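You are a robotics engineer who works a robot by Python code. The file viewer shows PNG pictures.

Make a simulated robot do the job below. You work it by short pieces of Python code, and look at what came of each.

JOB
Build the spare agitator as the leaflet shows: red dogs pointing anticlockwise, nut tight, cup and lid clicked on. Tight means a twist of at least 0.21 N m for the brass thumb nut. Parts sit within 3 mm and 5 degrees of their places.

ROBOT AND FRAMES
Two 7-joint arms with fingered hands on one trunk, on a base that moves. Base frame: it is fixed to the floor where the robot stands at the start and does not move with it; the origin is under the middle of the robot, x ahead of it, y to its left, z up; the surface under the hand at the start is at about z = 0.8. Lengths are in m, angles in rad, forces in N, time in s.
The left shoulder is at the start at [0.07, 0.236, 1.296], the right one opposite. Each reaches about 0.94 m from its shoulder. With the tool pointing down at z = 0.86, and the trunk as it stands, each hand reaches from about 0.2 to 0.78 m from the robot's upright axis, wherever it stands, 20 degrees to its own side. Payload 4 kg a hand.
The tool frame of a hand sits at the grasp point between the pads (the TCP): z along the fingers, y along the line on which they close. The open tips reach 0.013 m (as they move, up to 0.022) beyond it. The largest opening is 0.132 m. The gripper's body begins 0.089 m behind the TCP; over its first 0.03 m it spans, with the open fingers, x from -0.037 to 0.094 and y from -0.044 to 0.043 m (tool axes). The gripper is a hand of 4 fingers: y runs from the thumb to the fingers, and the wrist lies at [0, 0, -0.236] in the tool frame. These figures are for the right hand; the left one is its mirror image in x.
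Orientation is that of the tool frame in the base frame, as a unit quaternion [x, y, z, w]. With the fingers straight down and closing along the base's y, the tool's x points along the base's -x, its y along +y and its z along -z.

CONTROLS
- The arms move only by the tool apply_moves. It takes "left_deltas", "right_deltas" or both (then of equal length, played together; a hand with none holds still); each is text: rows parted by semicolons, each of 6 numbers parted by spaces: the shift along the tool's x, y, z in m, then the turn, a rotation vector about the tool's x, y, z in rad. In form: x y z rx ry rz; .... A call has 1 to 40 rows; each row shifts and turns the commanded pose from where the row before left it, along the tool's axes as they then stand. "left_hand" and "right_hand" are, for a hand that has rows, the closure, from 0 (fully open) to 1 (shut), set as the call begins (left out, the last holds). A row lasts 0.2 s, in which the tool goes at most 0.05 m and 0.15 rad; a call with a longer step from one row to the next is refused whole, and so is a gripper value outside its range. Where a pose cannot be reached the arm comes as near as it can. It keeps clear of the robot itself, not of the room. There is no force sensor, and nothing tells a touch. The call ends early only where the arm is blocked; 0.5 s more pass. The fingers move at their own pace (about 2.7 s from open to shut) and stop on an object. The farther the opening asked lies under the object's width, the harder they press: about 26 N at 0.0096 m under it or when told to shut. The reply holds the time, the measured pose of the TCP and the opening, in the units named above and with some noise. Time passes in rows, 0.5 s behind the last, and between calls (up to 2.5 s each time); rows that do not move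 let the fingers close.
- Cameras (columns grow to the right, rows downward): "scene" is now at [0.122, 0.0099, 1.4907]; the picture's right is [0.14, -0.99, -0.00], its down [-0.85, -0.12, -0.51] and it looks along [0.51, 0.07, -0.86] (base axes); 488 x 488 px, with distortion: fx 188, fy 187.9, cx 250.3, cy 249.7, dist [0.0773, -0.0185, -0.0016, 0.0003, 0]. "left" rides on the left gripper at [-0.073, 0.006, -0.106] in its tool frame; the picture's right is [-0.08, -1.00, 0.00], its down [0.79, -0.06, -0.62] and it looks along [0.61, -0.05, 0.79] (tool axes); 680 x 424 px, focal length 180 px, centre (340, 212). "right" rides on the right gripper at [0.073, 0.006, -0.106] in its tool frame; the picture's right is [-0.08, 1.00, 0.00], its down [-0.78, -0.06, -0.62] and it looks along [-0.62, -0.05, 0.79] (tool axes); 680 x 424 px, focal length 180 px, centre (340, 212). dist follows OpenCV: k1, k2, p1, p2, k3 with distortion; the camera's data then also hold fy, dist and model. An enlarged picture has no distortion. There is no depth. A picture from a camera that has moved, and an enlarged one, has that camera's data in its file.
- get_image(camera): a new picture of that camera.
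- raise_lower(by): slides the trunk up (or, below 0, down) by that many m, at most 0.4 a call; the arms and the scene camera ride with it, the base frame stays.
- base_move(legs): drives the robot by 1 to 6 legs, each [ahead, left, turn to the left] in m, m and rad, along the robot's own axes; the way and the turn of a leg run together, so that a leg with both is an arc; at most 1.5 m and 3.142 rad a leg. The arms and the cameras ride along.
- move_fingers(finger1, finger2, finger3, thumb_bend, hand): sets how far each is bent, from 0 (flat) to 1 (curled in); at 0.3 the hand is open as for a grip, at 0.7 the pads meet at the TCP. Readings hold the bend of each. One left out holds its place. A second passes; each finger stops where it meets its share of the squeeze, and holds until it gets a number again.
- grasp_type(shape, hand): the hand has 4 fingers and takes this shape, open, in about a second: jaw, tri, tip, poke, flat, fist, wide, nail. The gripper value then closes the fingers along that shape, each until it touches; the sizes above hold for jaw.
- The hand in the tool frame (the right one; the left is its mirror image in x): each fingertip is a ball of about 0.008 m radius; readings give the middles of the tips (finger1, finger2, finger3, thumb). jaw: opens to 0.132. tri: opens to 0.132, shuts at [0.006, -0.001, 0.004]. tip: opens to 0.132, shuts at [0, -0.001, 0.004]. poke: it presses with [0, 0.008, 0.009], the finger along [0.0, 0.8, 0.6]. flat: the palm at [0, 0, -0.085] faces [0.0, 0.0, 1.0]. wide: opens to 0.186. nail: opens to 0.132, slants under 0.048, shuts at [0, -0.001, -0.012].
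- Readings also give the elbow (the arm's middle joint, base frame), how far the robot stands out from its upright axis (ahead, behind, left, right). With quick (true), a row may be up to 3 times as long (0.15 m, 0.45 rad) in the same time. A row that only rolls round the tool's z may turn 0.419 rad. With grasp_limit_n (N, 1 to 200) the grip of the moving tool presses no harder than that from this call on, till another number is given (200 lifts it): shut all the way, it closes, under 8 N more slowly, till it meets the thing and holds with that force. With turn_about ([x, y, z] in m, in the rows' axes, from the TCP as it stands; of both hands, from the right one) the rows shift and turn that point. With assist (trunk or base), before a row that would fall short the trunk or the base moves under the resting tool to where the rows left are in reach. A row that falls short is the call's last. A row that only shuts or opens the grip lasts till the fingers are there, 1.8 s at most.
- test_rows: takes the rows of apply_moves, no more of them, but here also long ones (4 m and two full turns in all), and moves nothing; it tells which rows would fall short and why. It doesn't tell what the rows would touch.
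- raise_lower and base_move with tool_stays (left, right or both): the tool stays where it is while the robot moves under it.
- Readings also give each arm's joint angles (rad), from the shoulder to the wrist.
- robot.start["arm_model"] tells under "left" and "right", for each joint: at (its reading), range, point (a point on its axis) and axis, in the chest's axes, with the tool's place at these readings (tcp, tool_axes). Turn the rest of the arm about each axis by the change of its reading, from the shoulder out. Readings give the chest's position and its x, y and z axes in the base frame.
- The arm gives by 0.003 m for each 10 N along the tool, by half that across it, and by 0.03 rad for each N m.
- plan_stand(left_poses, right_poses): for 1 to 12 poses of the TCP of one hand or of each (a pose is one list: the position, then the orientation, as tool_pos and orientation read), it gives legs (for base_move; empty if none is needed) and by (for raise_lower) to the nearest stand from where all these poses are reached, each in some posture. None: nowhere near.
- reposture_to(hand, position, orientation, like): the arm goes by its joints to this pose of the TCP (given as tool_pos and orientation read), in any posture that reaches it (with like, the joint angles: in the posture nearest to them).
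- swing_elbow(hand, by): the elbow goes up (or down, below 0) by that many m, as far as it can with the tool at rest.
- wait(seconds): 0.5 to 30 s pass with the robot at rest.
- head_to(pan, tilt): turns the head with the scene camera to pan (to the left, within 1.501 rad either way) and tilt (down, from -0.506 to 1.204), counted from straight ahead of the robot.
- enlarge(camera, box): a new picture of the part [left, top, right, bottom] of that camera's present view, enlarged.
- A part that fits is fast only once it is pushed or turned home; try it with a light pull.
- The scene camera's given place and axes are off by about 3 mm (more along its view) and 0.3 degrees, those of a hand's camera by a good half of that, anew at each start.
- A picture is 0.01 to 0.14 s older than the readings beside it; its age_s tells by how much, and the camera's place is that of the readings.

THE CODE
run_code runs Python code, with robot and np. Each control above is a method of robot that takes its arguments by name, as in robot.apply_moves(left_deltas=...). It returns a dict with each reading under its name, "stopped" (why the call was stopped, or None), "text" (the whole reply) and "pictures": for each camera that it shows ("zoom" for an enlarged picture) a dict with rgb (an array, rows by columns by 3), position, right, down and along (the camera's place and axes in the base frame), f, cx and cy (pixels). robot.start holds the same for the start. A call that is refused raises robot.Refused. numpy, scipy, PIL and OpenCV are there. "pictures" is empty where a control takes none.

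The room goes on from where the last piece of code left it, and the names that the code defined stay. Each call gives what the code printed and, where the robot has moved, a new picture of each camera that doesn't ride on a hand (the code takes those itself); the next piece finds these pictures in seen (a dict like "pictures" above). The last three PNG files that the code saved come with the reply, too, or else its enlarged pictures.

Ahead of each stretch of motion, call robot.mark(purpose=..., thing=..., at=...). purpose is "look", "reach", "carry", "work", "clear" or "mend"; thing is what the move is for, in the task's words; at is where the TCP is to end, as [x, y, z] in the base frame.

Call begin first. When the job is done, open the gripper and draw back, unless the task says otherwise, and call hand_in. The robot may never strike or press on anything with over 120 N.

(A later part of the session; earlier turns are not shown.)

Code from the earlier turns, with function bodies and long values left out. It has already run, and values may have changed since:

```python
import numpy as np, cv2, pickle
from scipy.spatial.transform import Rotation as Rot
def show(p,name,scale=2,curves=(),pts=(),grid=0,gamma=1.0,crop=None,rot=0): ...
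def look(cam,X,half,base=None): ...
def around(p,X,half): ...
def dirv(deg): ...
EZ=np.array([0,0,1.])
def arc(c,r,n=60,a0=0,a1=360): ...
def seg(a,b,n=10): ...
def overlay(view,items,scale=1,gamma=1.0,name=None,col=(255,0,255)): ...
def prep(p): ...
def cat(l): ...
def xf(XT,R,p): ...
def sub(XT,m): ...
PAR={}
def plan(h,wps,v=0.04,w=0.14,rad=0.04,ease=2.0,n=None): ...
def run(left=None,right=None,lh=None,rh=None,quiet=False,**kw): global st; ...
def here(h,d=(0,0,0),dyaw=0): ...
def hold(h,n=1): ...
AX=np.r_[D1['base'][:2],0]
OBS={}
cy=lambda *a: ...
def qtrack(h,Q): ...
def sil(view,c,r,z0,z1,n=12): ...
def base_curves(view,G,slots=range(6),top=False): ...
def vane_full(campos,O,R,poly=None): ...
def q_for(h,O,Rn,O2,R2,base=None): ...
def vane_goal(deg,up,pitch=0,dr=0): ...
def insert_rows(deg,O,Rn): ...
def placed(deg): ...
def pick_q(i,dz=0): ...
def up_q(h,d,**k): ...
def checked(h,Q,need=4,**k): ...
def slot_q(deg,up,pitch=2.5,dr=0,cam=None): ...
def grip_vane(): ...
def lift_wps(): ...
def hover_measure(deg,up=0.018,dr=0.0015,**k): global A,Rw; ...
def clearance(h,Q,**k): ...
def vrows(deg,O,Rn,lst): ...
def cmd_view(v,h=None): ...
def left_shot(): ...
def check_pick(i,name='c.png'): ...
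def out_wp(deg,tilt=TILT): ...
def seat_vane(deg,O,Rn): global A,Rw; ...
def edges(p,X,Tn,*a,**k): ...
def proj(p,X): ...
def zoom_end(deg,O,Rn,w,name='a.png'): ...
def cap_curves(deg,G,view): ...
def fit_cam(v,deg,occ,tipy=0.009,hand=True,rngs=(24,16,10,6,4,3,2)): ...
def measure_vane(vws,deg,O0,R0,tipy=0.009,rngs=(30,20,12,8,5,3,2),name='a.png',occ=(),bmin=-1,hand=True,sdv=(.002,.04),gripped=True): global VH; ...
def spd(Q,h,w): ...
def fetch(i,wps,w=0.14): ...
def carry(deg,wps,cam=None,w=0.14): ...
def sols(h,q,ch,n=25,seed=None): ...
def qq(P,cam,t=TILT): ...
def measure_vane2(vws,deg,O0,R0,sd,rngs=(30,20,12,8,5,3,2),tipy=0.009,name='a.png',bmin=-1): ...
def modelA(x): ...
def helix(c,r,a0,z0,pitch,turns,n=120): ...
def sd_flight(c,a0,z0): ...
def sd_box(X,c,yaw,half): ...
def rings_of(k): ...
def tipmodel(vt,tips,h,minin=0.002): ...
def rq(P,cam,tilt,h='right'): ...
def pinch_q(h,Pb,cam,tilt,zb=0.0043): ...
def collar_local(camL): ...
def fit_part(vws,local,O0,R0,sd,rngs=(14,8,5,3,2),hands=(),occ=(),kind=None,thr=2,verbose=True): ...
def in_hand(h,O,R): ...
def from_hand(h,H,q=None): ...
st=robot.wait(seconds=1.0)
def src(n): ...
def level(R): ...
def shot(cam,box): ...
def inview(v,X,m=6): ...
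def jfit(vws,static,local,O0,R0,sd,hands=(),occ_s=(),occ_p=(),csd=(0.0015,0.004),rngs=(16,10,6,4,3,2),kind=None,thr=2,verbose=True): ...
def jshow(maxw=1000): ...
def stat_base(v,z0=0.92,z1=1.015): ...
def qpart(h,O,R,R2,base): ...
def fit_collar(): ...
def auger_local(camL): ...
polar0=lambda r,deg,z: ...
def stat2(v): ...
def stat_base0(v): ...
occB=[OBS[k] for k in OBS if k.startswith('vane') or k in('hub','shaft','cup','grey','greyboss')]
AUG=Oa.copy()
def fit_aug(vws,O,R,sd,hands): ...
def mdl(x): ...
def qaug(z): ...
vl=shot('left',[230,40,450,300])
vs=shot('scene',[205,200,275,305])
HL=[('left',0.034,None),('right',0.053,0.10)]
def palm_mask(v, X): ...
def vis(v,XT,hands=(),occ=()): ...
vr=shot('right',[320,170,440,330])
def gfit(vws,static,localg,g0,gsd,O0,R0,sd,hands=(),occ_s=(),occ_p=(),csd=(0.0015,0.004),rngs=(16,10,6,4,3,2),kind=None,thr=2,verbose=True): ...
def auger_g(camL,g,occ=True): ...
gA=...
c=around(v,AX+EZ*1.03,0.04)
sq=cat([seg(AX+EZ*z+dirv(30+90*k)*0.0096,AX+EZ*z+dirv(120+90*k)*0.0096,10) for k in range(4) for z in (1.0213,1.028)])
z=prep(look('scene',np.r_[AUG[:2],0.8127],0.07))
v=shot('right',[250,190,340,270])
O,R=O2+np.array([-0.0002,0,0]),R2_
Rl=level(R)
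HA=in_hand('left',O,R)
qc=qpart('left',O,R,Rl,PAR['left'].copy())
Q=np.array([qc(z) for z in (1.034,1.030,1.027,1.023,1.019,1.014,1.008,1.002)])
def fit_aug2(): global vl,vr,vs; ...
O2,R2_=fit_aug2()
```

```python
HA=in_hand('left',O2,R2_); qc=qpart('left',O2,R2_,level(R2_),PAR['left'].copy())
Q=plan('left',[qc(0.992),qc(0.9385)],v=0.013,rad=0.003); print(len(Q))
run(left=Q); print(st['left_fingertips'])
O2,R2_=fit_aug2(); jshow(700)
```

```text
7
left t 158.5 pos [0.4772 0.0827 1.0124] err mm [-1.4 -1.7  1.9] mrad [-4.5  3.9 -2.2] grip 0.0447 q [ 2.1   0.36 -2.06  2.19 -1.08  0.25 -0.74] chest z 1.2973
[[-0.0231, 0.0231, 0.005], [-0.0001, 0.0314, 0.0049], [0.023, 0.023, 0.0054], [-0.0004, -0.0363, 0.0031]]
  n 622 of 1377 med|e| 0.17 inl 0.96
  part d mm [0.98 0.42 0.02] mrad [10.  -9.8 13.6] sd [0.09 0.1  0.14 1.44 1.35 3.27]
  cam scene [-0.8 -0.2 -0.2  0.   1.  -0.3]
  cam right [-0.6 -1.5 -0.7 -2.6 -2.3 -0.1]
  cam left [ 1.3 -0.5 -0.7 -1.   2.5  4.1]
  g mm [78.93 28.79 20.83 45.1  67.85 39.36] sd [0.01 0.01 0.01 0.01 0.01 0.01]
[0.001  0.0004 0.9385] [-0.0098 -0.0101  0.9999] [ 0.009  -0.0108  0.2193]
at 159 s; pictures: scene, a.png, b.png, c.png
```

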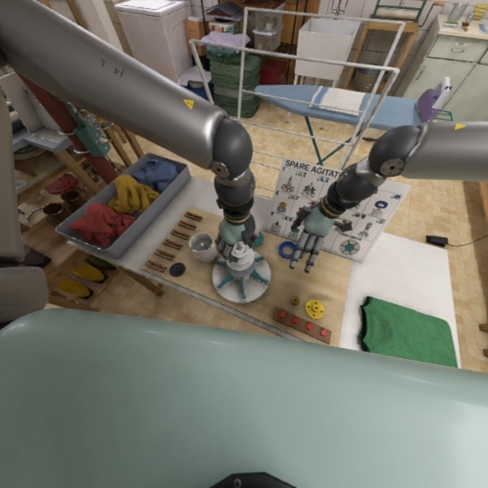

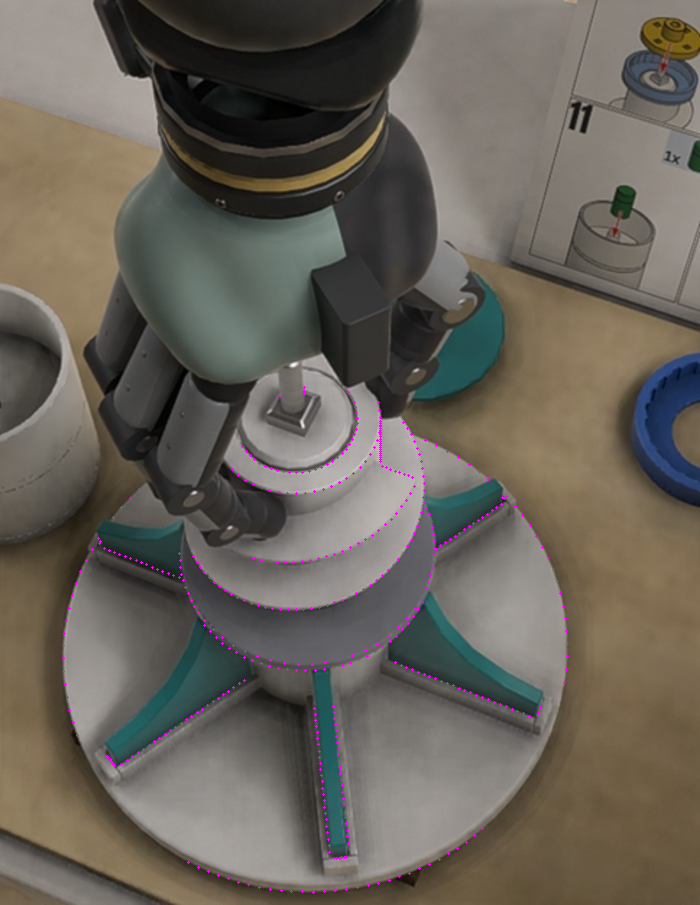

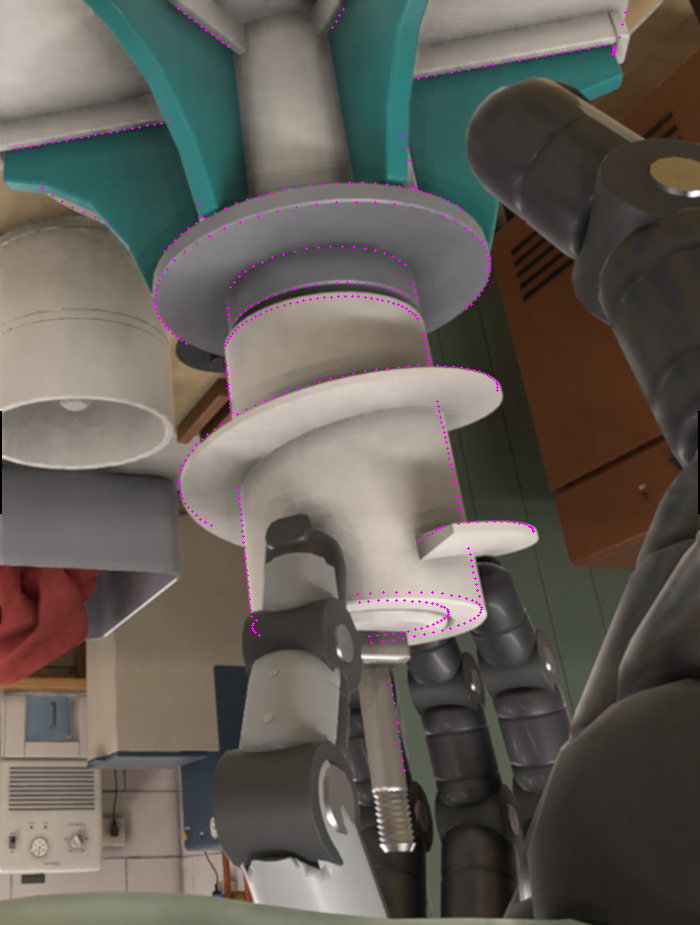

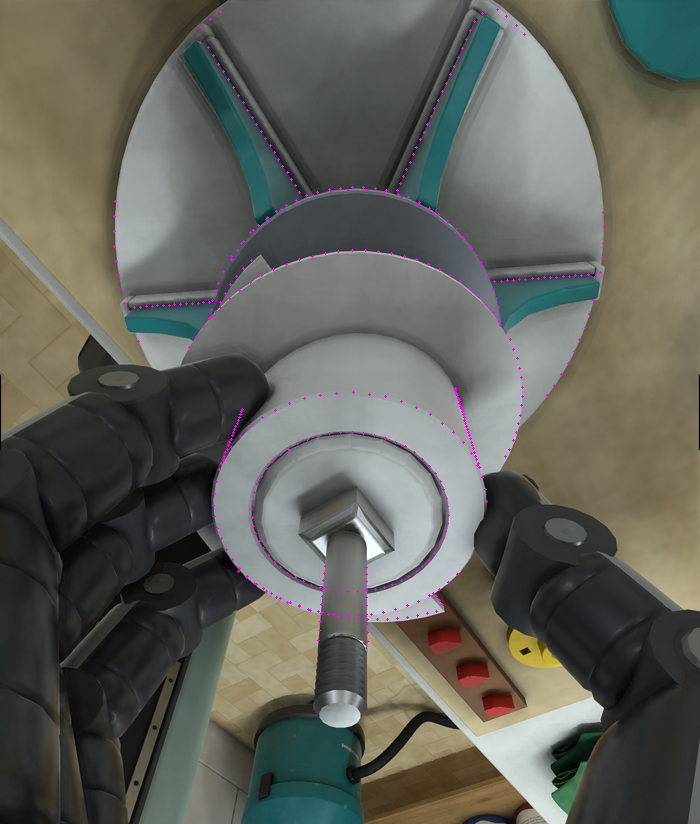

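```python
v=jfit.m[1][0]; c=around(v,AX+EZ*0.94,0.04); show(c,'a.png',scale=3,rot=180,gamma=0.6)
```

```text
at 159 s; pictures: a.png
```

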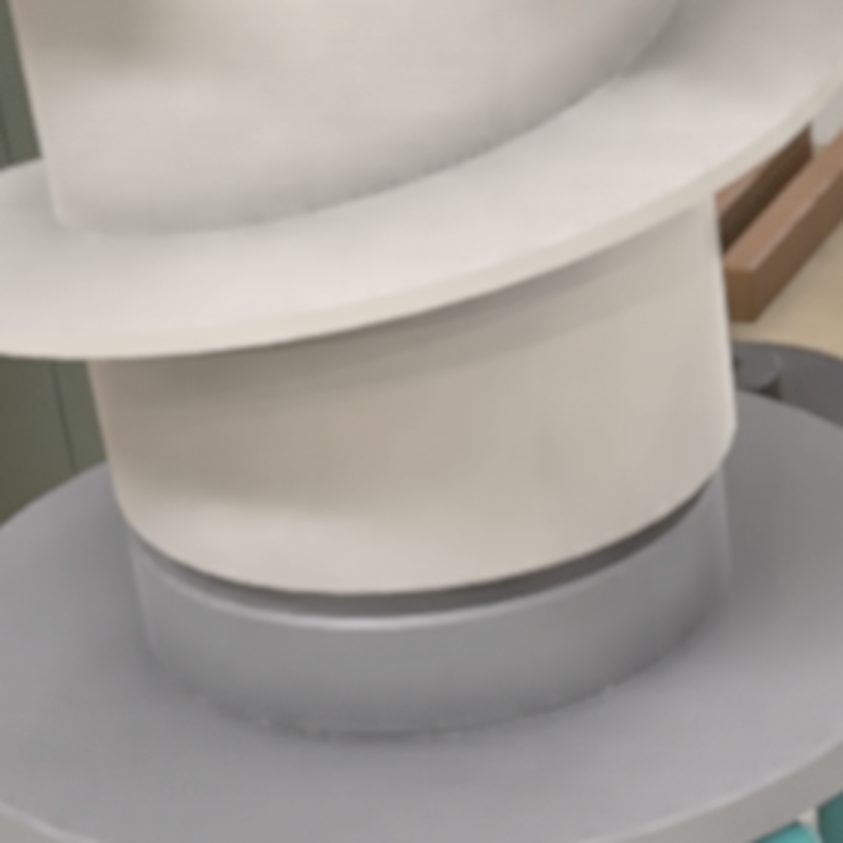

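```python
HA=in_hand('left',O2,R2_)
run(left=np.array([here('left',(-0.0002,0,-0.0028)),here('left',(-0.0003,0,-0.0048)),here('left',(-0.0003,0,-0.0048))])); print(st['left_fingertips'])
O2,R2_=fit_aug2(); v=jfit.m[1][0]; c=around(v,AX+EZ*0.97,0.07); show(c,'a.png',scale=1.6,rot=180,gamma=0.7)
```

```text
left t 159.2 pos [0.4764 0.0819 1.0095] err mm [-1.9 -2.5  3.8] mrad [-4.5  3.9 -2.2] grip 0.0448 q [ 2.09  0.36 -2.06  2.19 -1.07  0.24 -0.74] chest z 1.2975
[[-0.0231, 0.0231, 0.005], [-0.0001, 0.0314, 0.0049], [0.023, 0.023, 0.0054], [-0.0004, -0.0363, 0.0031]]
  n 623 of 1346 med|e| 0.19 inl 0.96
  part d mm [-0.43 -0.14  0.35] mrad [-11.9   9.6 -16. ] sd [0.07 0.07 0.1  1.16 1.13 3.18]
  cam scene [-1.7  0.7  0.1  1.4  2.1 -2.5]
  cam right [-0.8 -1.1  0.6 -1.5 -2.5  0. ]
  cam left [ 1.3 -0.8 -0.4 -0.2  0.6  2.1]
  g mm [78.93 28.8  20.83 45.1  67.85 39.36] sd [0.01 0.01 0.01 0.01 0.01 0.01]
[0.0002 0.0003 0.9341] [-0.0003  0.0019  1.    ] [-0.0019 -0.0001  0.2034]
at 159 s; pictures: scene, a.png
```

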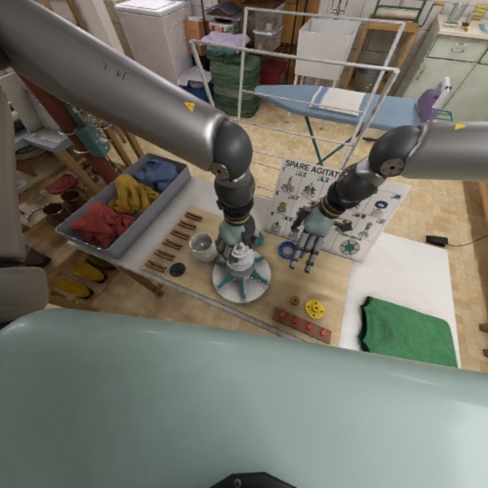

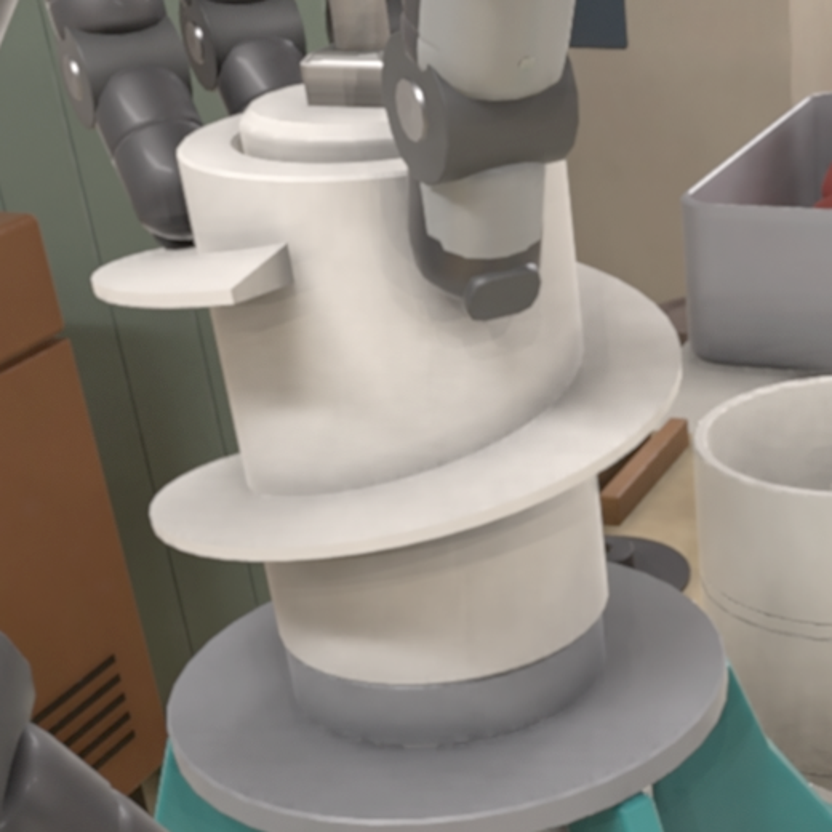

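```python
OA,RA=O2.copy(),R2_.copy(); ZA=0.934
OBS['auger']=cy(AX[:2],0.029,ZA,ZA+0.079); OBS['flight']=sd_flight(AX,255,ZA+0.069)
q0=PAR['left'].copy()
w1=q0.copy(); w1[2]+=0.04; w1[:3]+=dirv(40)*0.02
w2=q0.copy(); w2[2]+=0.055; w2[:3]+=dirv(55)*0.09; w2[3]=55
w3=rq([0.478,0.285,1.05],90,0,'left')
Q=plan('left',[w1,w2,w3],v=0.04,rad=0.03)
print(len(Q)); checked('left',Q,need=6,tipy=0.058)
robot.mark(purpose='clear',thing='white auger',at=[float(x) for x in w3[:3]])
run(left=hold('left',1),lh=0.24); print(st['left_fingertips'])
assert st['left_grip_width']>0.09
run(left=Q)
vl=shot('left',[280,170,400,330]); vs=shot('scene',[190,190,310,305]); vr=shot('right',[320,170,440,330])
HL=[('left',0.058,None),('right',0.053,0.10)]
O2,R2_,gA2=gfit([vs,vr,vl],stat2,auger_g,gA,[.002,1e-5,1e-5,1e-5,.002,1e-5],OA,RA,[.003]*3+[.02,.02,.03],hands=HL,occ_s=occB+[cy(AX[:2],0.045,ZA+0.008,ZA+0.07),OBS['auger']],occ_p=[OBS['shaft']])
print(O2-AX,R2_[:,2]); jshow(900)
```

```text
10
  clear: [(np.float64(16.5), 'auger', 'row0', '[0, -58, -2]'), (np.float64(21.2), 'flight', 'row0', '[0, 58, 5]'), (np.float64(23.9), 'shaft', 'row0', '[0, -57, -13]'), (np.float64(29.4), 'stud', 'row0', '[0, -45, -69]')]
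left t 161.3 pos [0.4757 0.0832 1.0083] err mm [-2.6 -1.2  2.6] mrad [-4.5  3.9 -2.2] grip 0.101 q [ 2.09  0.36 -2.07  2.19 -1.07  0.24 -0.74] chest z 1.2973
[[-0.0231, 0.0579, 0.0052], [-0.0003, 0.0582, 0.006], [0.0229, 0.0578, 0.0047], [-0.0001, -0.0615, 0.0039]]
left t 163.8 pos [0.4779 0.2847 1.0489] err mm [-1.5 -0.9  1.6] mrad [-0.  6.  0.] grip 0.1008 q [ 2.31  0.99 -2.23  2.3  -1.31  0.27 -0.35] chest z 1.2962
  n 889 of 1651 med|e| 0.16 inl 0.97
  part d mm [-0.44 -0.39  0.21] mrad [ 8.8 -0.  -2.9] sd [ 0.07  0.11  0.11  1.57  1.09 27.9 ]
  cam scene [-0.2  0.6  0.1  1.1 -0.2 -0.5]
  cam right [-0.4  1.3  3.1  4.9 -1.  -0.9]
  cam left [ 0.8  0.5  0.1  2.4 -0.3 -0.4]
  g mm [81.02 28.8  20.83 45.1  69.58 39.36] sd [0.1  0.01 0.01 0.01 0.2  0.01]
[-0.0002 -0.0001  0.9343] [-0.0003 -0.0069  1.    ]
at 164 s; pictures: scene, a.png, b.png, c.png
```

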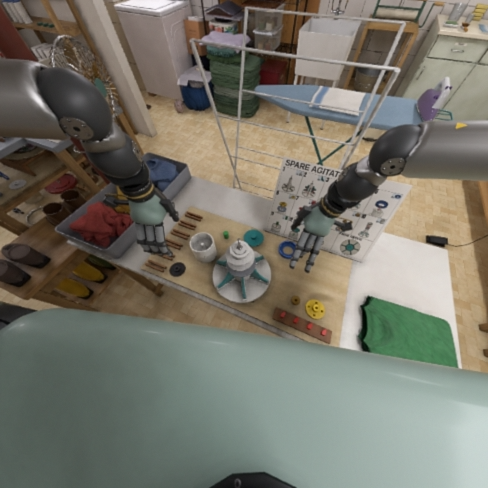

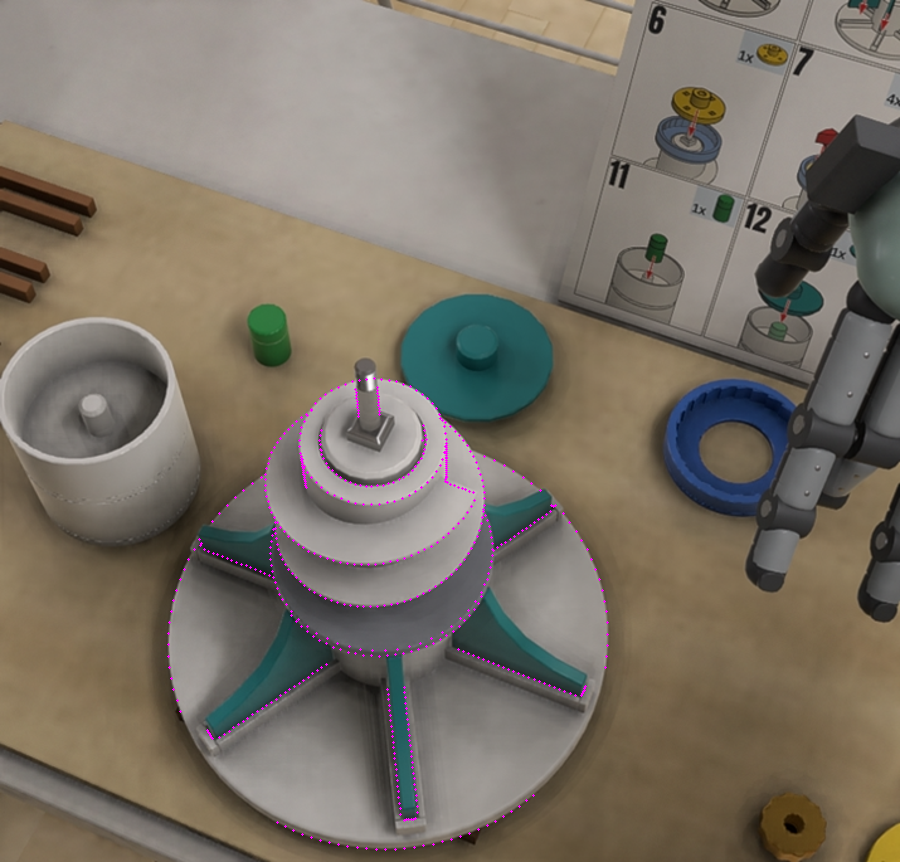

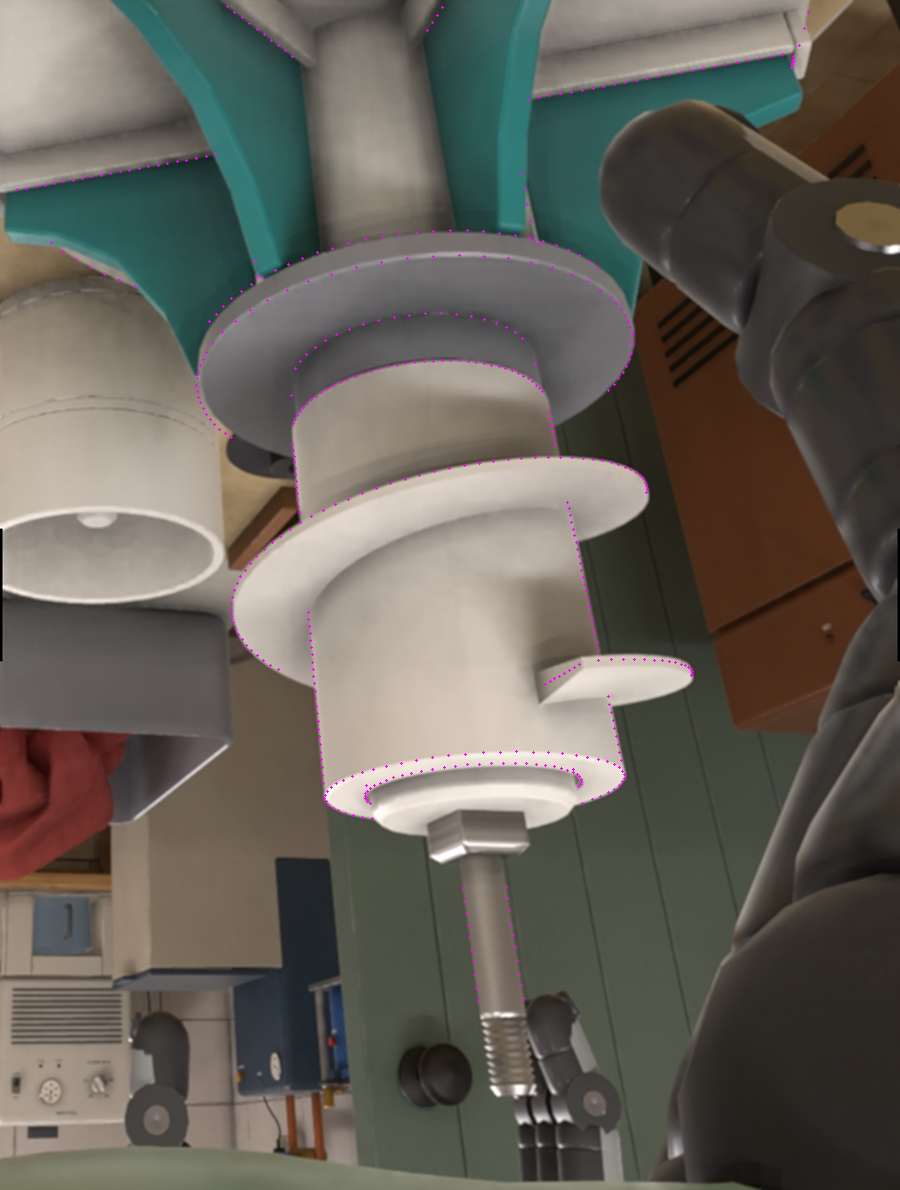

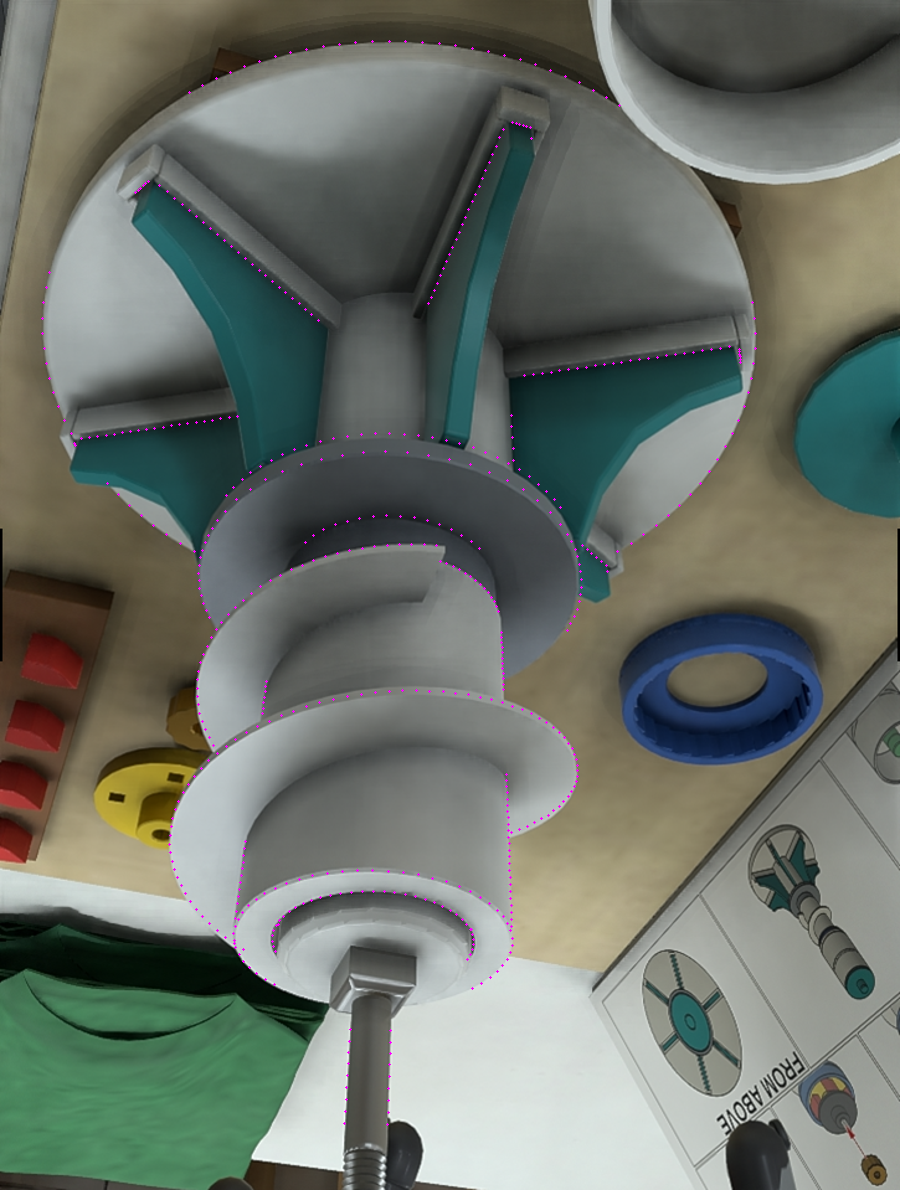

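```python
OA,RA,gA=O2.copy(),R2_.copy(),gA2.copy(); ZA=0.9343; ZAT=ZA+gA[0]; print(ZAT)
OBS['auger']=cy(AX[:2],0.029,ZA,ZAT); OBS['flight']=sd_flight(AX,255,ZA+0.0715)
def ring_g(camL,g,occ=True):
    h,ro,rb,hf=g; v=dict(position=camL); nd=np.degrees(np.arctan2(camL[1],camL[0]))
    l=[arc([0,0,h],ro,50,nd+80,nd+280),arc([0,0,h],ro,24,nd-70,nd+70),arc([0,0,0.0003],ro,40,nd-75,nd+75),sil(v,np.zeros(3),ro,0.001,h-0.001,8),arc([0,0,hf],rb,24,nd-75,nd+75),arc([0,0,0.0002],rb,24,nd+110,nd+250)]
    XT=cat(l)
    if not occ: return XT,None
    X=XT[0]; d=camL-X; d/=np.linalg.norm(d,axis=1)[:,None]; s=np.arange(0.002,0.09,0.0005); Pn=X[:,None]+d[:,None]*s[None,:,None]; r=np.linalg.norm(Pn[...,:2],axis=2)
    hit=(r<ro-0.0005)&(Pn[...,2]>0)&(((r>0.034)&(Pn[...,2]<h-0.0003))|((r>rb+0.0003)&(Pn[...,2]<hf-0.0003)))
    return XT,~hit.any(1)
def stat3(v):
    L,m=auger_g((v['position']-OA)@RA,gA); return cat([stat2(v),xf(sub(L,m),RA,OA)])
occB=[OBS[k] for k in OBS if k.startswith('vane') or k in('hub','shaft','cup','grey','greyboss')]+[cy(AX[:2],0.0284,ZA,ZAT-0.0004)]
r0=robot.get_image(camera='right')['pictures']['right']; print(proj(r0,np.array([0.6174,-0.0893,0.82])))
vr=shot('right',[235,40,440,300])
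Ob,Rb,gB=gfit([vs,vr,vl],stat3,ring_g,[0.0165,0.040,0.0205,0.0046],[.002,.001,.001,.002],np.array([0.6174,-0.0893,0.8127]),np.eye(3),[.003,.003,.002,1e-4,1e-4,1e-4],hands=HL,occ_s=occB)
print(Ob); jshow(1000)
```

```text
1.0153158022354443
[[275.3516  79.4673]]
  n 1300 of 2394 med|e| 0.14 inl 0.97
  part d mm [0.18 0.15 1.62] mrad [-0.  0. -0.] sd [0.11 0.12 0.17 0.1  0.1  0.1 ]
  cam scene [-0.2  0.3  0.   0.5 -0.1 -0.9]
  cam right [-0.7  1.   2.9  3.8 -0.1 -0.5]
  cam left [ 1.   0.4  0.1  2.3 -0.8 -0.2]
  g mm [15.12 39.81 20.61  3.31] sd [0.12 0.04 0.06 0.26]
[ 0.6176 -0.0892  0.8143]
at 164 s; pictures: a.png, b.png, c.png
```

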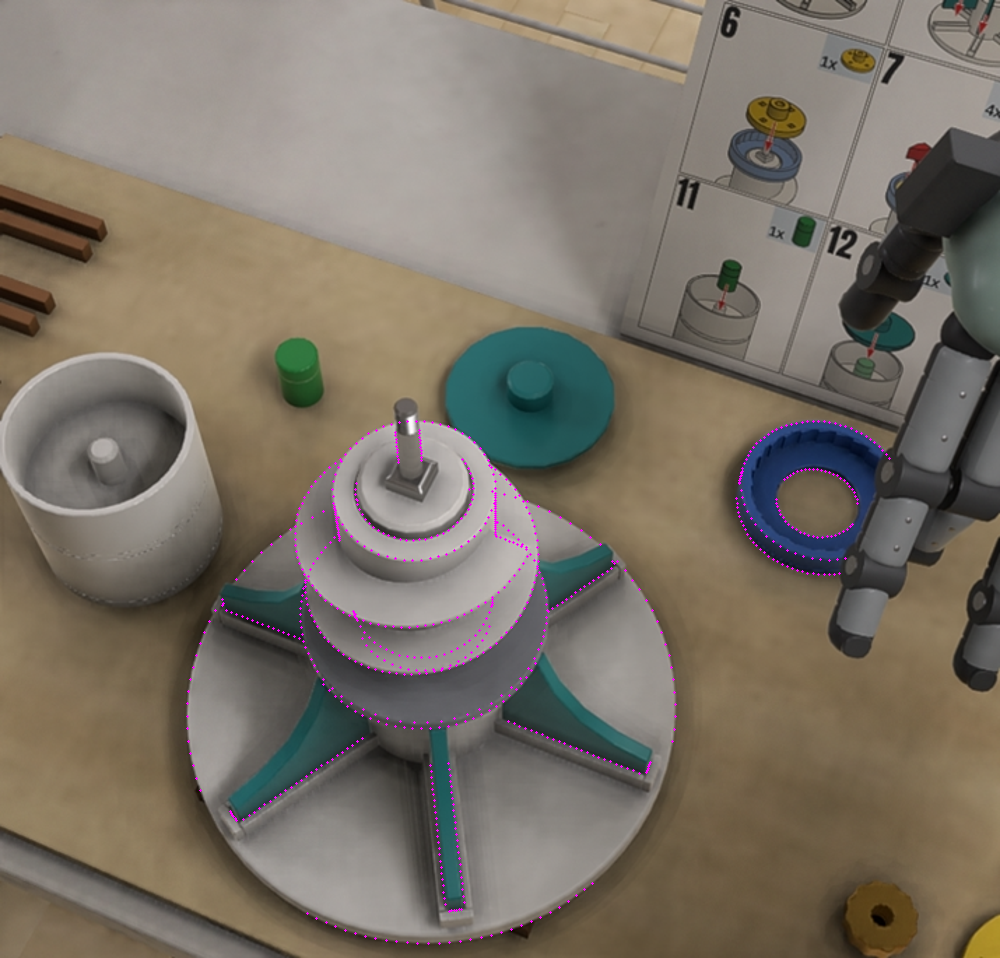

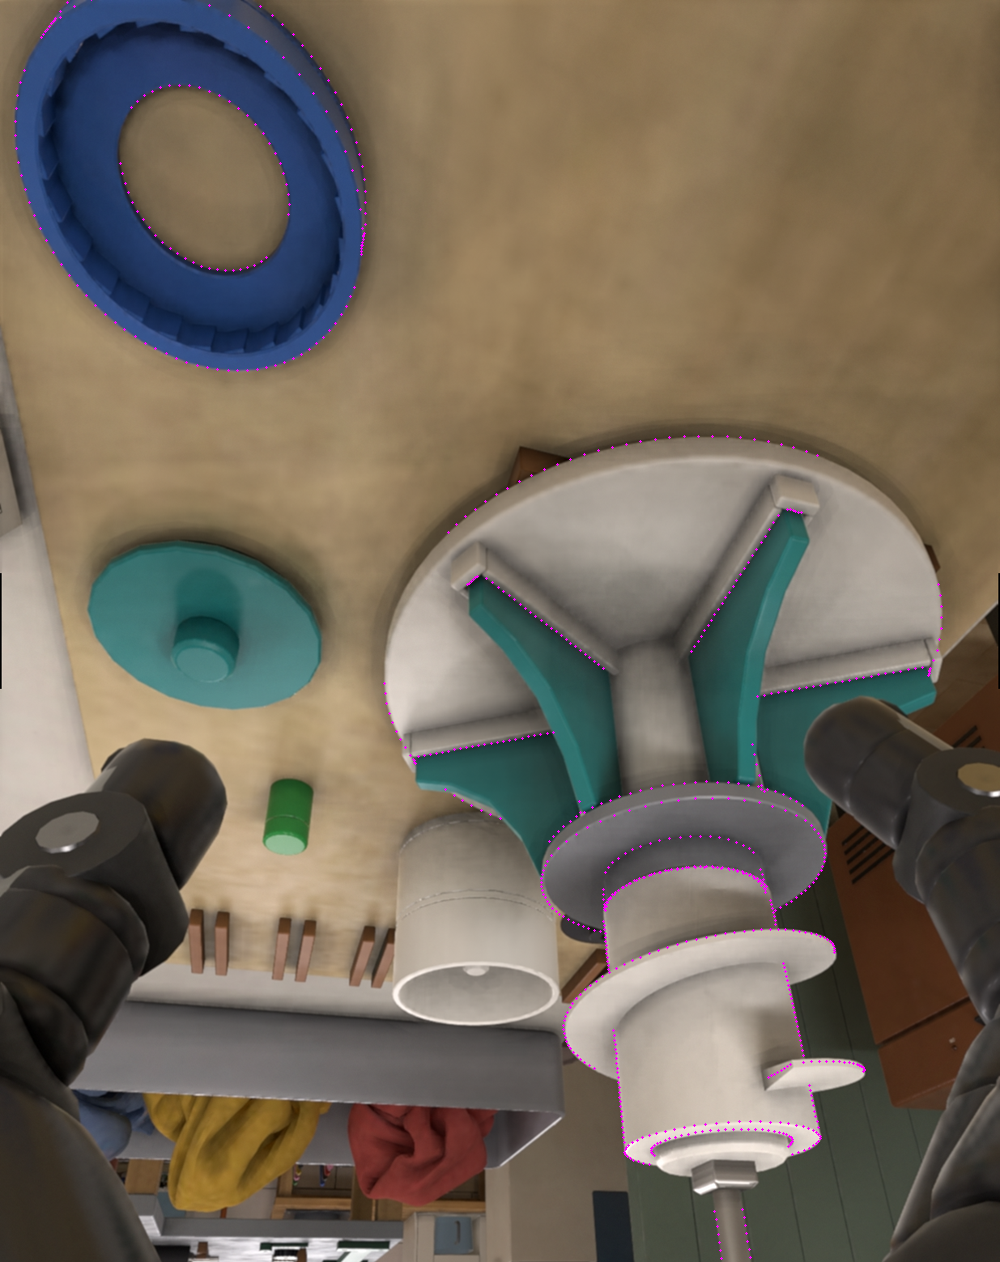

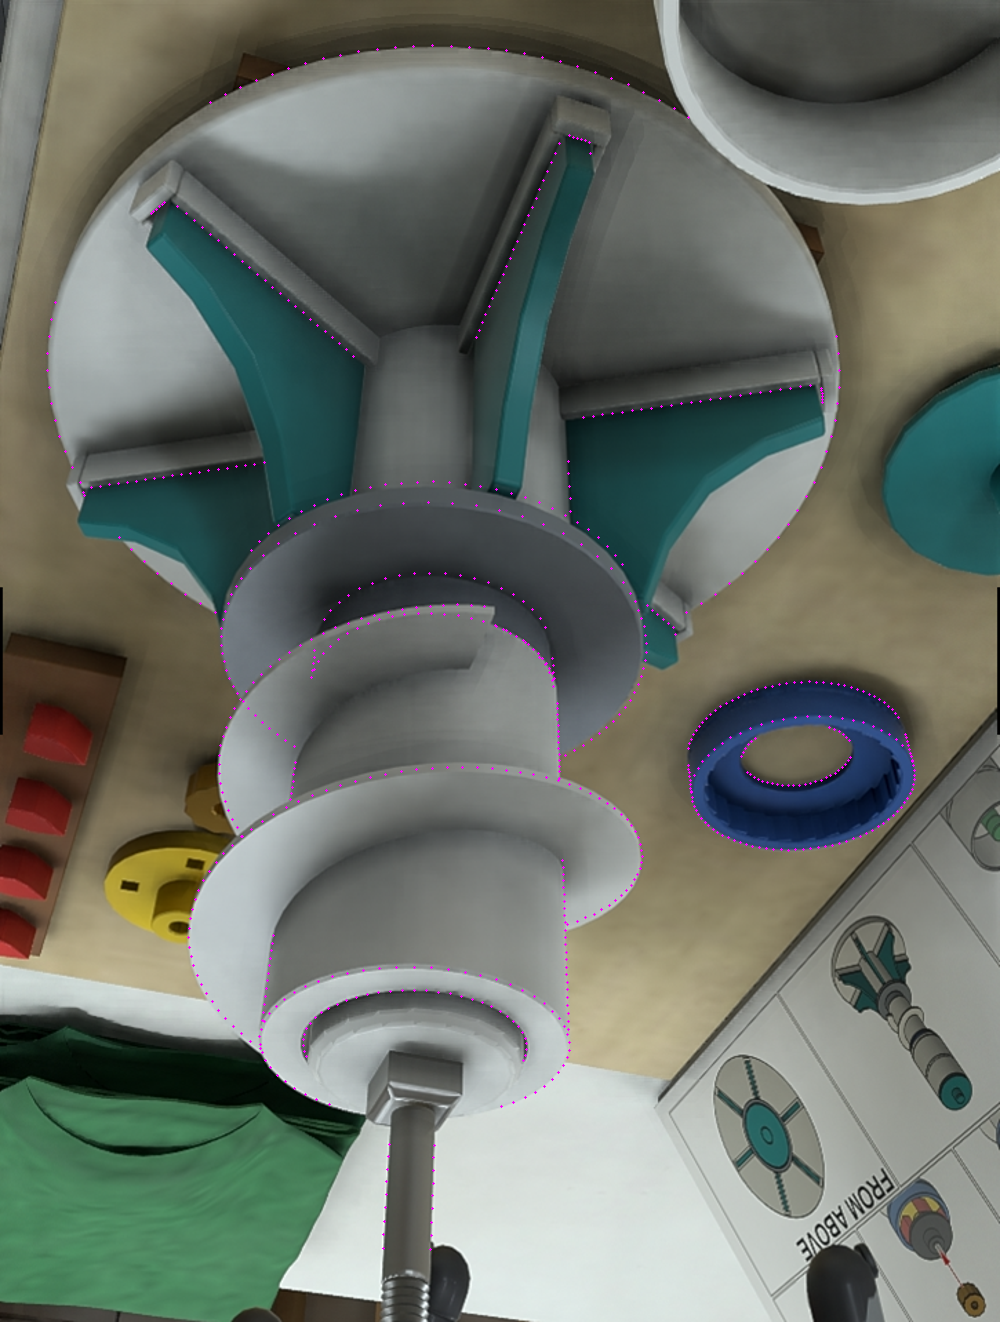

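```python
ZB=0.8258
for cam in (165,175,185,195):
    q=pinch_q('right',[Ob[0],Ob[1],ZB],cam,0); print(cam,end=' '); clearance('right',[q,q],tipy=0.059,others=0.103,skip=('board',),top=5)
cam=178
qg=pinch_q('right',[Ob[0],Ob[1],ZB],cam,0); w1=qg.copy(); w1[2]+=0.07
Qa=plan('right',[w1,qg],v=0.04,w=0.14,rad=0.04); print(len(Qa)); clearance('right',Qa,tipy=0.059,others=0.103,top=6)
print(qtrack('right',Qa)[[0,-1]])
```

```text
165   clear: [(np.float64(6.3), 'lid', 'row0', '[23, 103, -11]'), (np.float64(9.1), 'blue', 'row0', '[0, -59, -2]'), (np.float64(38.9), 'disc', 'row0', '[23, 103, -11]'), (np.float64(44.2), 'leaflet', 'row0', '[-23, 103, -11]'), (np.float64(54.1), 'vane-45', 'row0', '[23, 79, -35]')]
175   clear: [(np.float64(0.6), 'lid', 'row0', '[-23, 103, -11]'), (np.float64(9.1), 'blue', 'row0', '[0, -59, -2]'), (np.float64(22.9), 'disc', 'row0', '[23, 103, -11]'), (np.float64(39.5), 'vane-45', 'row0', '[23, 90, -21]'), (np.float64(45.8), 'leaflet', 'row0', '[0, -60, 4]')]
185   clear: [(np.float64(2.3), 'lid', 'row0', '[-23, 103, -11]'), (np.float64(9.2), 'blue', 'row0', '[0, -59, -2]'), (np.float64(9.9), 'disc', 'row0', '[23, 103, -11]'), (np.float64(23.2), 'vane-45', 'row0', '[23, 103, -11]'), (np.float64(37.1), 'leaflet', 'row0', '[0, -60, 4]')]
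195   clear: [(np.float64(1.3), 'disc', 'row0', '[23, 103, -11]'), (np.float64(8.4), 'vane-45', 'row0', '[23, 103, -11]'), (np.float64(9.2), 'blue', 'row0', '[0, -59, -2]'), (np.float64(11.8), 'lid', 'row0', '[-23, 103, -11]'), (np.float64(29.0), 'leaflet', 'row0', '[0, -60, 4]')]
16
  clear: [(np.float64(0.4), 'lid', 'row15', '[-23, 103, -11]'), (np.float64(3.9), 'board', 'row15', '[0, -60, 4]'), (np.float64(9.1), 'blue', 'row15', '[0, -59, -2]'), (np.float64(18.6), 'disc', 'row15', '[23, 103, -11]'), (np.float64(34.9), 'vane-45', 'row14', '[23, 93, -18]'), (np.float64(40.0), 'flight', 'row6.5', '[-23, 103, -11]')]
[[ 1.8466  0.6917 -1.9521  2.0081 -0.9683  0.2073 -0.2782  0.    ]
 [ 1.4871  0.2948 -1.9573  1.4153 -1.1525 -0.0203  1.1725  0.    ]]
at 164 s; pictures: none, as the robot has not moved
```

```python
OBS['lid']=cy([0.6575,0.0608],0.0435,0.8127,0.8237); OBS['lidknob']=cy([0.6575,0.0608],0.012,0.8127,0.838)
cam=181
qg=pinch_q('right',[Ob[0],Ob[1],ZB+0.0015],cam,0); w1=qg.copy(); w1[2]+=0.075
Qa=plan('right',[w1,qg],v=0.04,w=0.145,rad=0.04); print(len(Qa)); checked('right',Qa,need=3.5,tipy=0.059,others=0.103,top=6)
robot.mark(purpose='reach',thing='blue ratchet ring',at=[float(x) for x in qg[:3]])
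run(right=np.vstack([Qa,Qa[-1:]]),rh=0.24,grasp_limit_n=12); print(st['right_fingertips'])
vr=shot('right',[225,100,455,310]); vl=shot('left',[280,170,400,330]); vs=shot('scene',[190,190,320,305])
def ring_l(camL):
    L,m=ring_g(camL,gB); return sub(L,m)
Ov,Rv=fit_part([vr],ring_l,Ob,np.eye(3),[.003,.003,.003,.003,.003,1e-4],hands=[],kind=None)
print('ring in tool',in_hand('right',Ov,Rv)[0])
overlay(vr,[fit_part.m[0][1]],scale=0.7).save('a.png'); show(around(vl,Ob,0.12),'b.png',scale=2,rot=180); show(around(vs,Ob,0.12),'c.png',scale=2)
```

```text
15
  clear: [(np.float64(5.4), 'board', 'row14', '[0, -60, 4]'), (np.float64(9.4), 'blue', 'row14', '[0, -59, -2]'), (np.float64(12.1), 'lid', 'row14', '[-23, 103, -11]'), (np.float64(15.0), 'disc', 'row14', '[23, 103, -11]'), (np.float64(30.0), 'vane-45', 'row13', '[23, 100, -14]'), (np.float64(30.5), 'lidknob', 'row14', '[-23, 103, -11]')]
right t 167.8 pos [ 0.6147 -0.0884  0.8281] err mm [-3.8  0.4 -0.6] mrad [4.8 2.9 3.7] grip 0.0972 q [ 1.53  0.3  -2.01  1.46 -1.11  0.    1.16] chest z 1.296
[[0.0231, 0.1025, -0.0126], [-0.0003, 0.0586, 0.0052], [-0.0234, 0.0981, -0.0085], [-0.0004, -0.0596, 0.004]]
  n 19 of 174 med|e| 0.15 inl 0.89
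  part d mm [ 0.6  -0.4   1.15] mrad [-0.3  0.   0. ] sd [0.08 0.05 0.17 2.81 2.9  0.1 ]
ring in tool [-0.0006 -0.0004  0.0161]
at 168 s; pictures: scene, a.png, b.png, c.png
```

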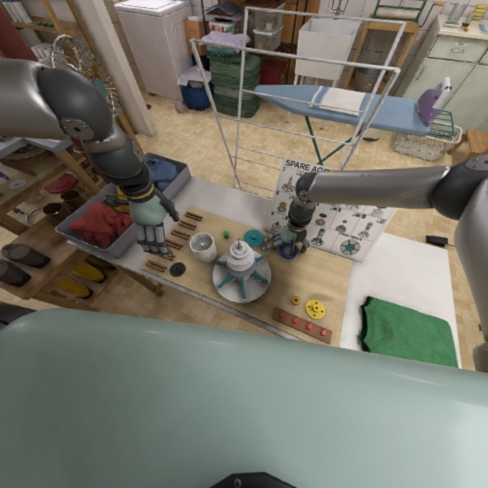

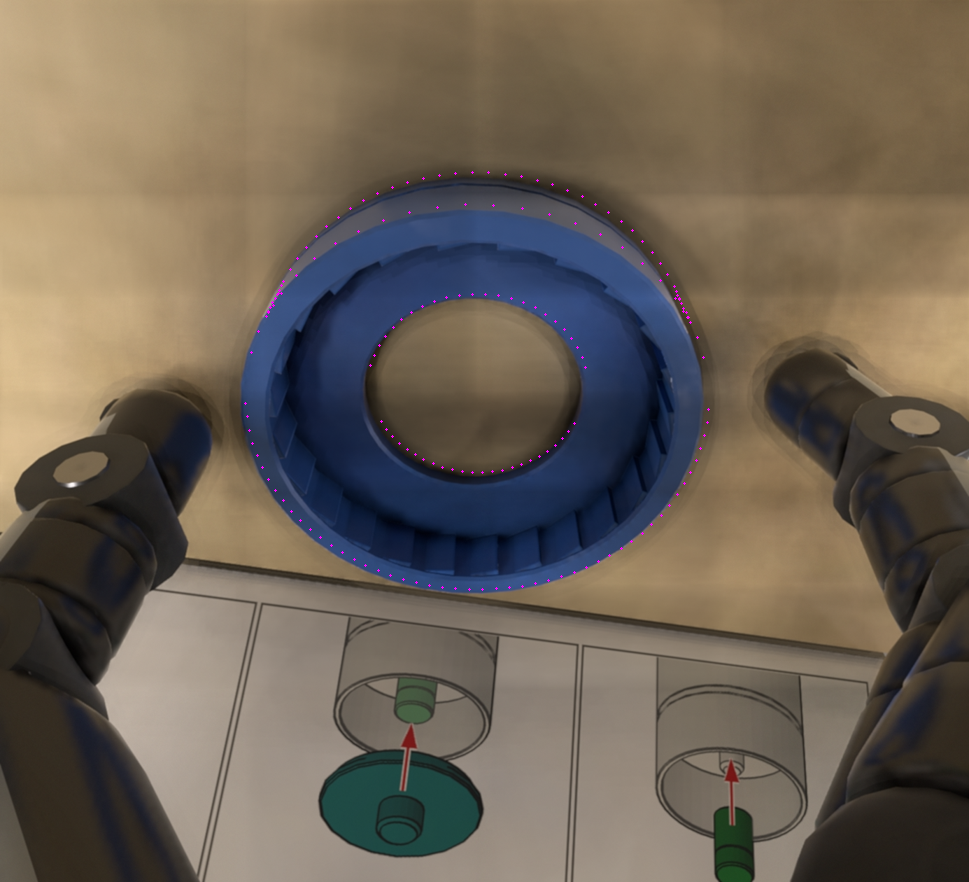

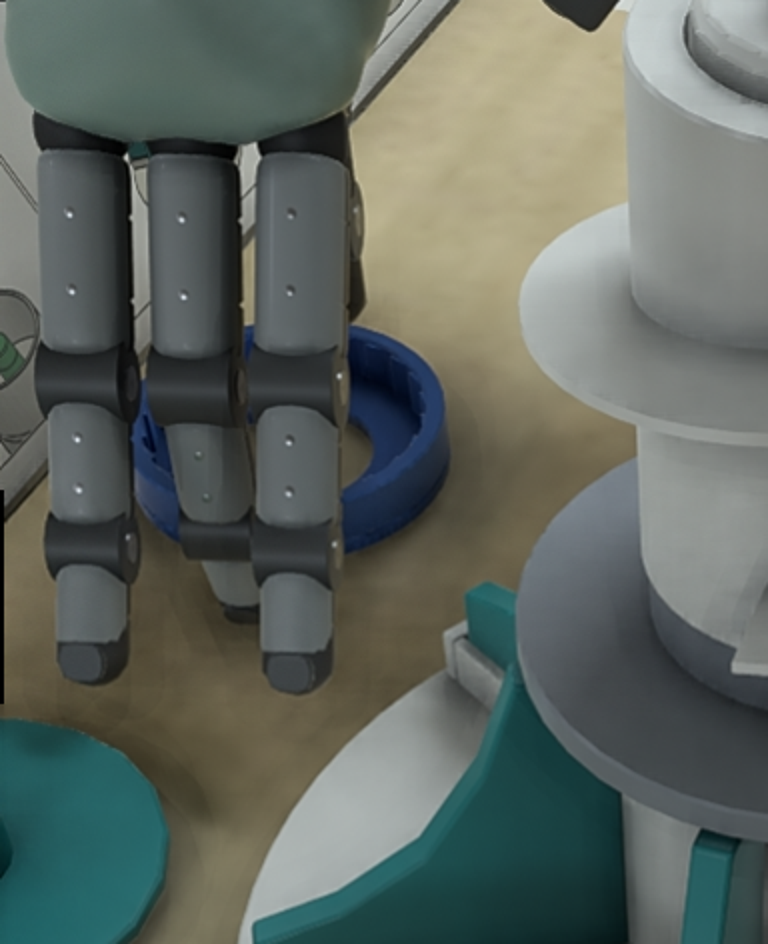

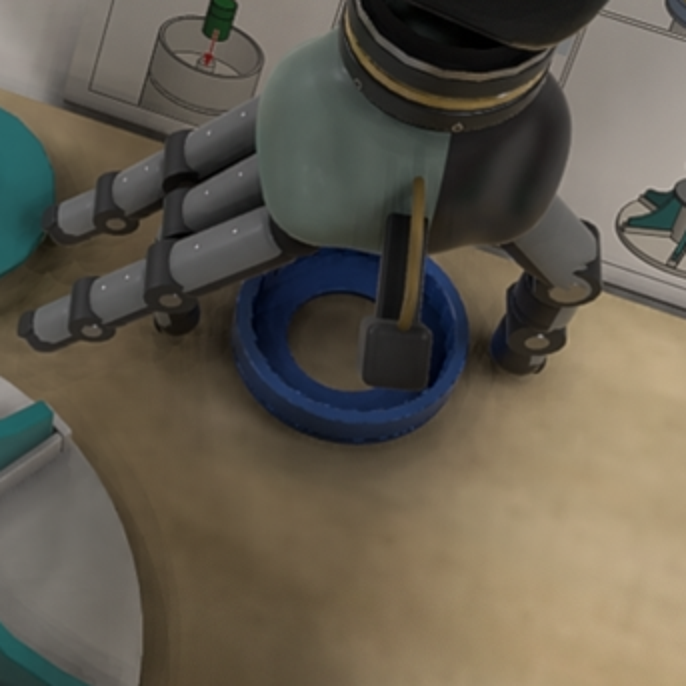

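```python
def ring_l2(camL):
    h,ro,rb,hf=gB; nd=np.degrees(np.arctan2(camL[1],camL[0]))
    return cat([arc([0,0,h],ro,70,nd+65,nd+295),arc([0,0,0.0008],ro,30,nd-55,nd+55),arc([0,0,hf],rb,24,nd-70,nd+70),arc([0,0,0.0002],rb,24,nd+115,nd+245)])
Ov,Rv=fit_part([vr],ring_l2,Ob,np.eye(3),[.003,.003,.003,.003,.003,1e-4],kind='blue',rngs=(30,20,12,8,5,3))
print('ring in tool',in_hand('right',Ov,Rv)[0])
overlay(vr,[fit_part.m[0][1]],scale=0.7).save('a.png')
print([robot.get_image(camera='right')['pictures']['right']['position'].round(4) for i in range(3)], cmd_view(prep(robot.get_image(camera='right')['pictures']['right']),'right')['position'])
```

```text
n 99 of 148 med|e| 0.35 inl 0.88
  part d mm [ 1.34 -1.32  1.25] mrad [-1.1 -1.2 -0. ] sd [0.05 0.03 0.09 2.21 2.14 0.1 ]
ring in tool [-0.0013 -0.0013  0.016 ]
[array([ 0.5419, -0.0851,  0.9355]), array([ 0.5419, -0.0851,  0.9355]), array([ 0.5419, -0.0851,  0.9355])] [ 0.5441 -0.0849  0.9378]
at 168 s; pictures: a.png
```

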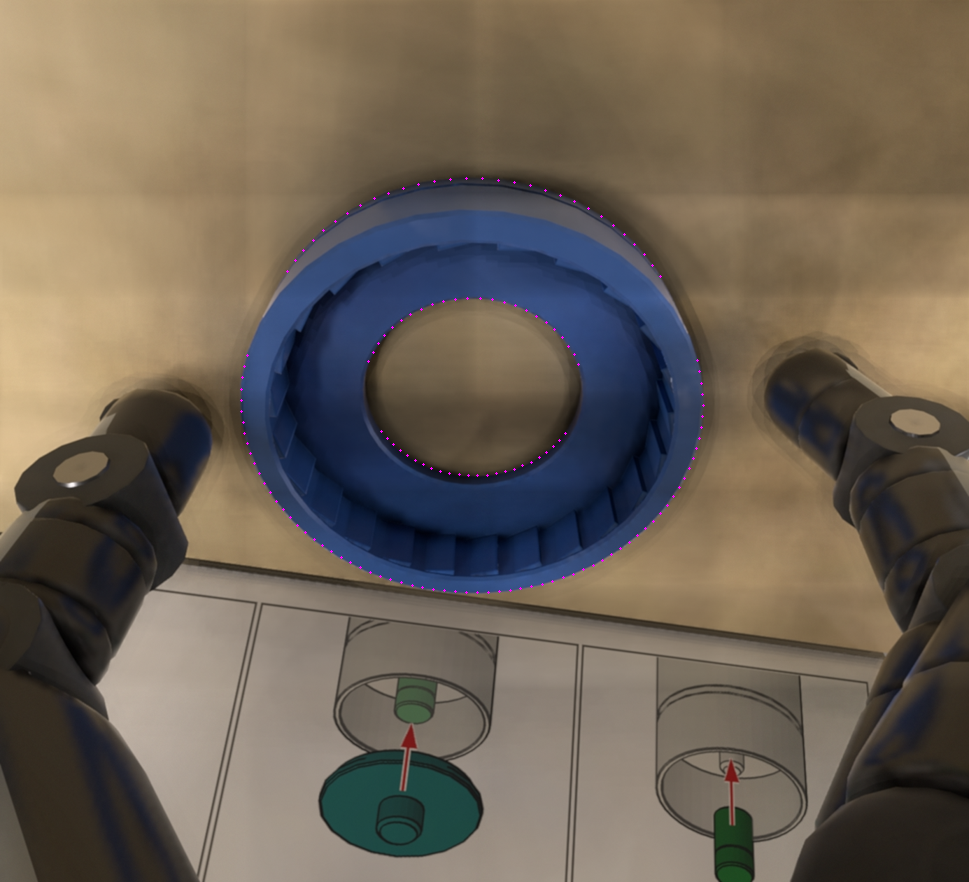

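```python
q=here('right',(0.0011,-0.0007,0))
run(right=np.array([q]*5),rh=1.0,grasp_limit_n=12); print(st['right_fingertips'],st['right_bend'])
vr=shot('right',[225,100,455,310])
Ov,Rv=fit_part([vr],ring_l2,Ov,np.eye(3),[.003,.003,.003,.02,.02,1e-4],kind='blue',rngs=(20,12,8,5,3))
print('ring in tool',in_hand('right',Ov,Rv)[0],Rv[:,2])
overlay(vr,[fit_part.m[0][1]],scale=0.7).save('a.png')
```

```text
right t 169.3 pos [ 0.6179 -0.09    0.8288] err mm [-1.7 -0.5  0.1] mrad [4.8 2.9 3.7] grip 0.0758 q [ 1.53  0.3  -2.01  1.46 -1.11  0.01  1.16] chest z 1.296
[[0.0231, 0.1025, -0.0126], [0.0004, 0.0447, 0.0054], [-0.0234, 0.0981, -0.0085], [0.0001, -0.0496, 0.0042]] [0.01, 0.48, 0.04, 0.46]
  n 108 of 148 med|e| 0.26 inl 0.88
  part d mm [-0.1  -0.79 -0.76] mrad [ -7.1 -12.7   0. ] sd [0.06 0.03 0.1  2.69 2.83 0.1 ]
ring in tool [-0.0001 -0.0014  0.0168] [-0.0127  0.0071  0.9999]
at 169 s; pictures: scene, a.png
```

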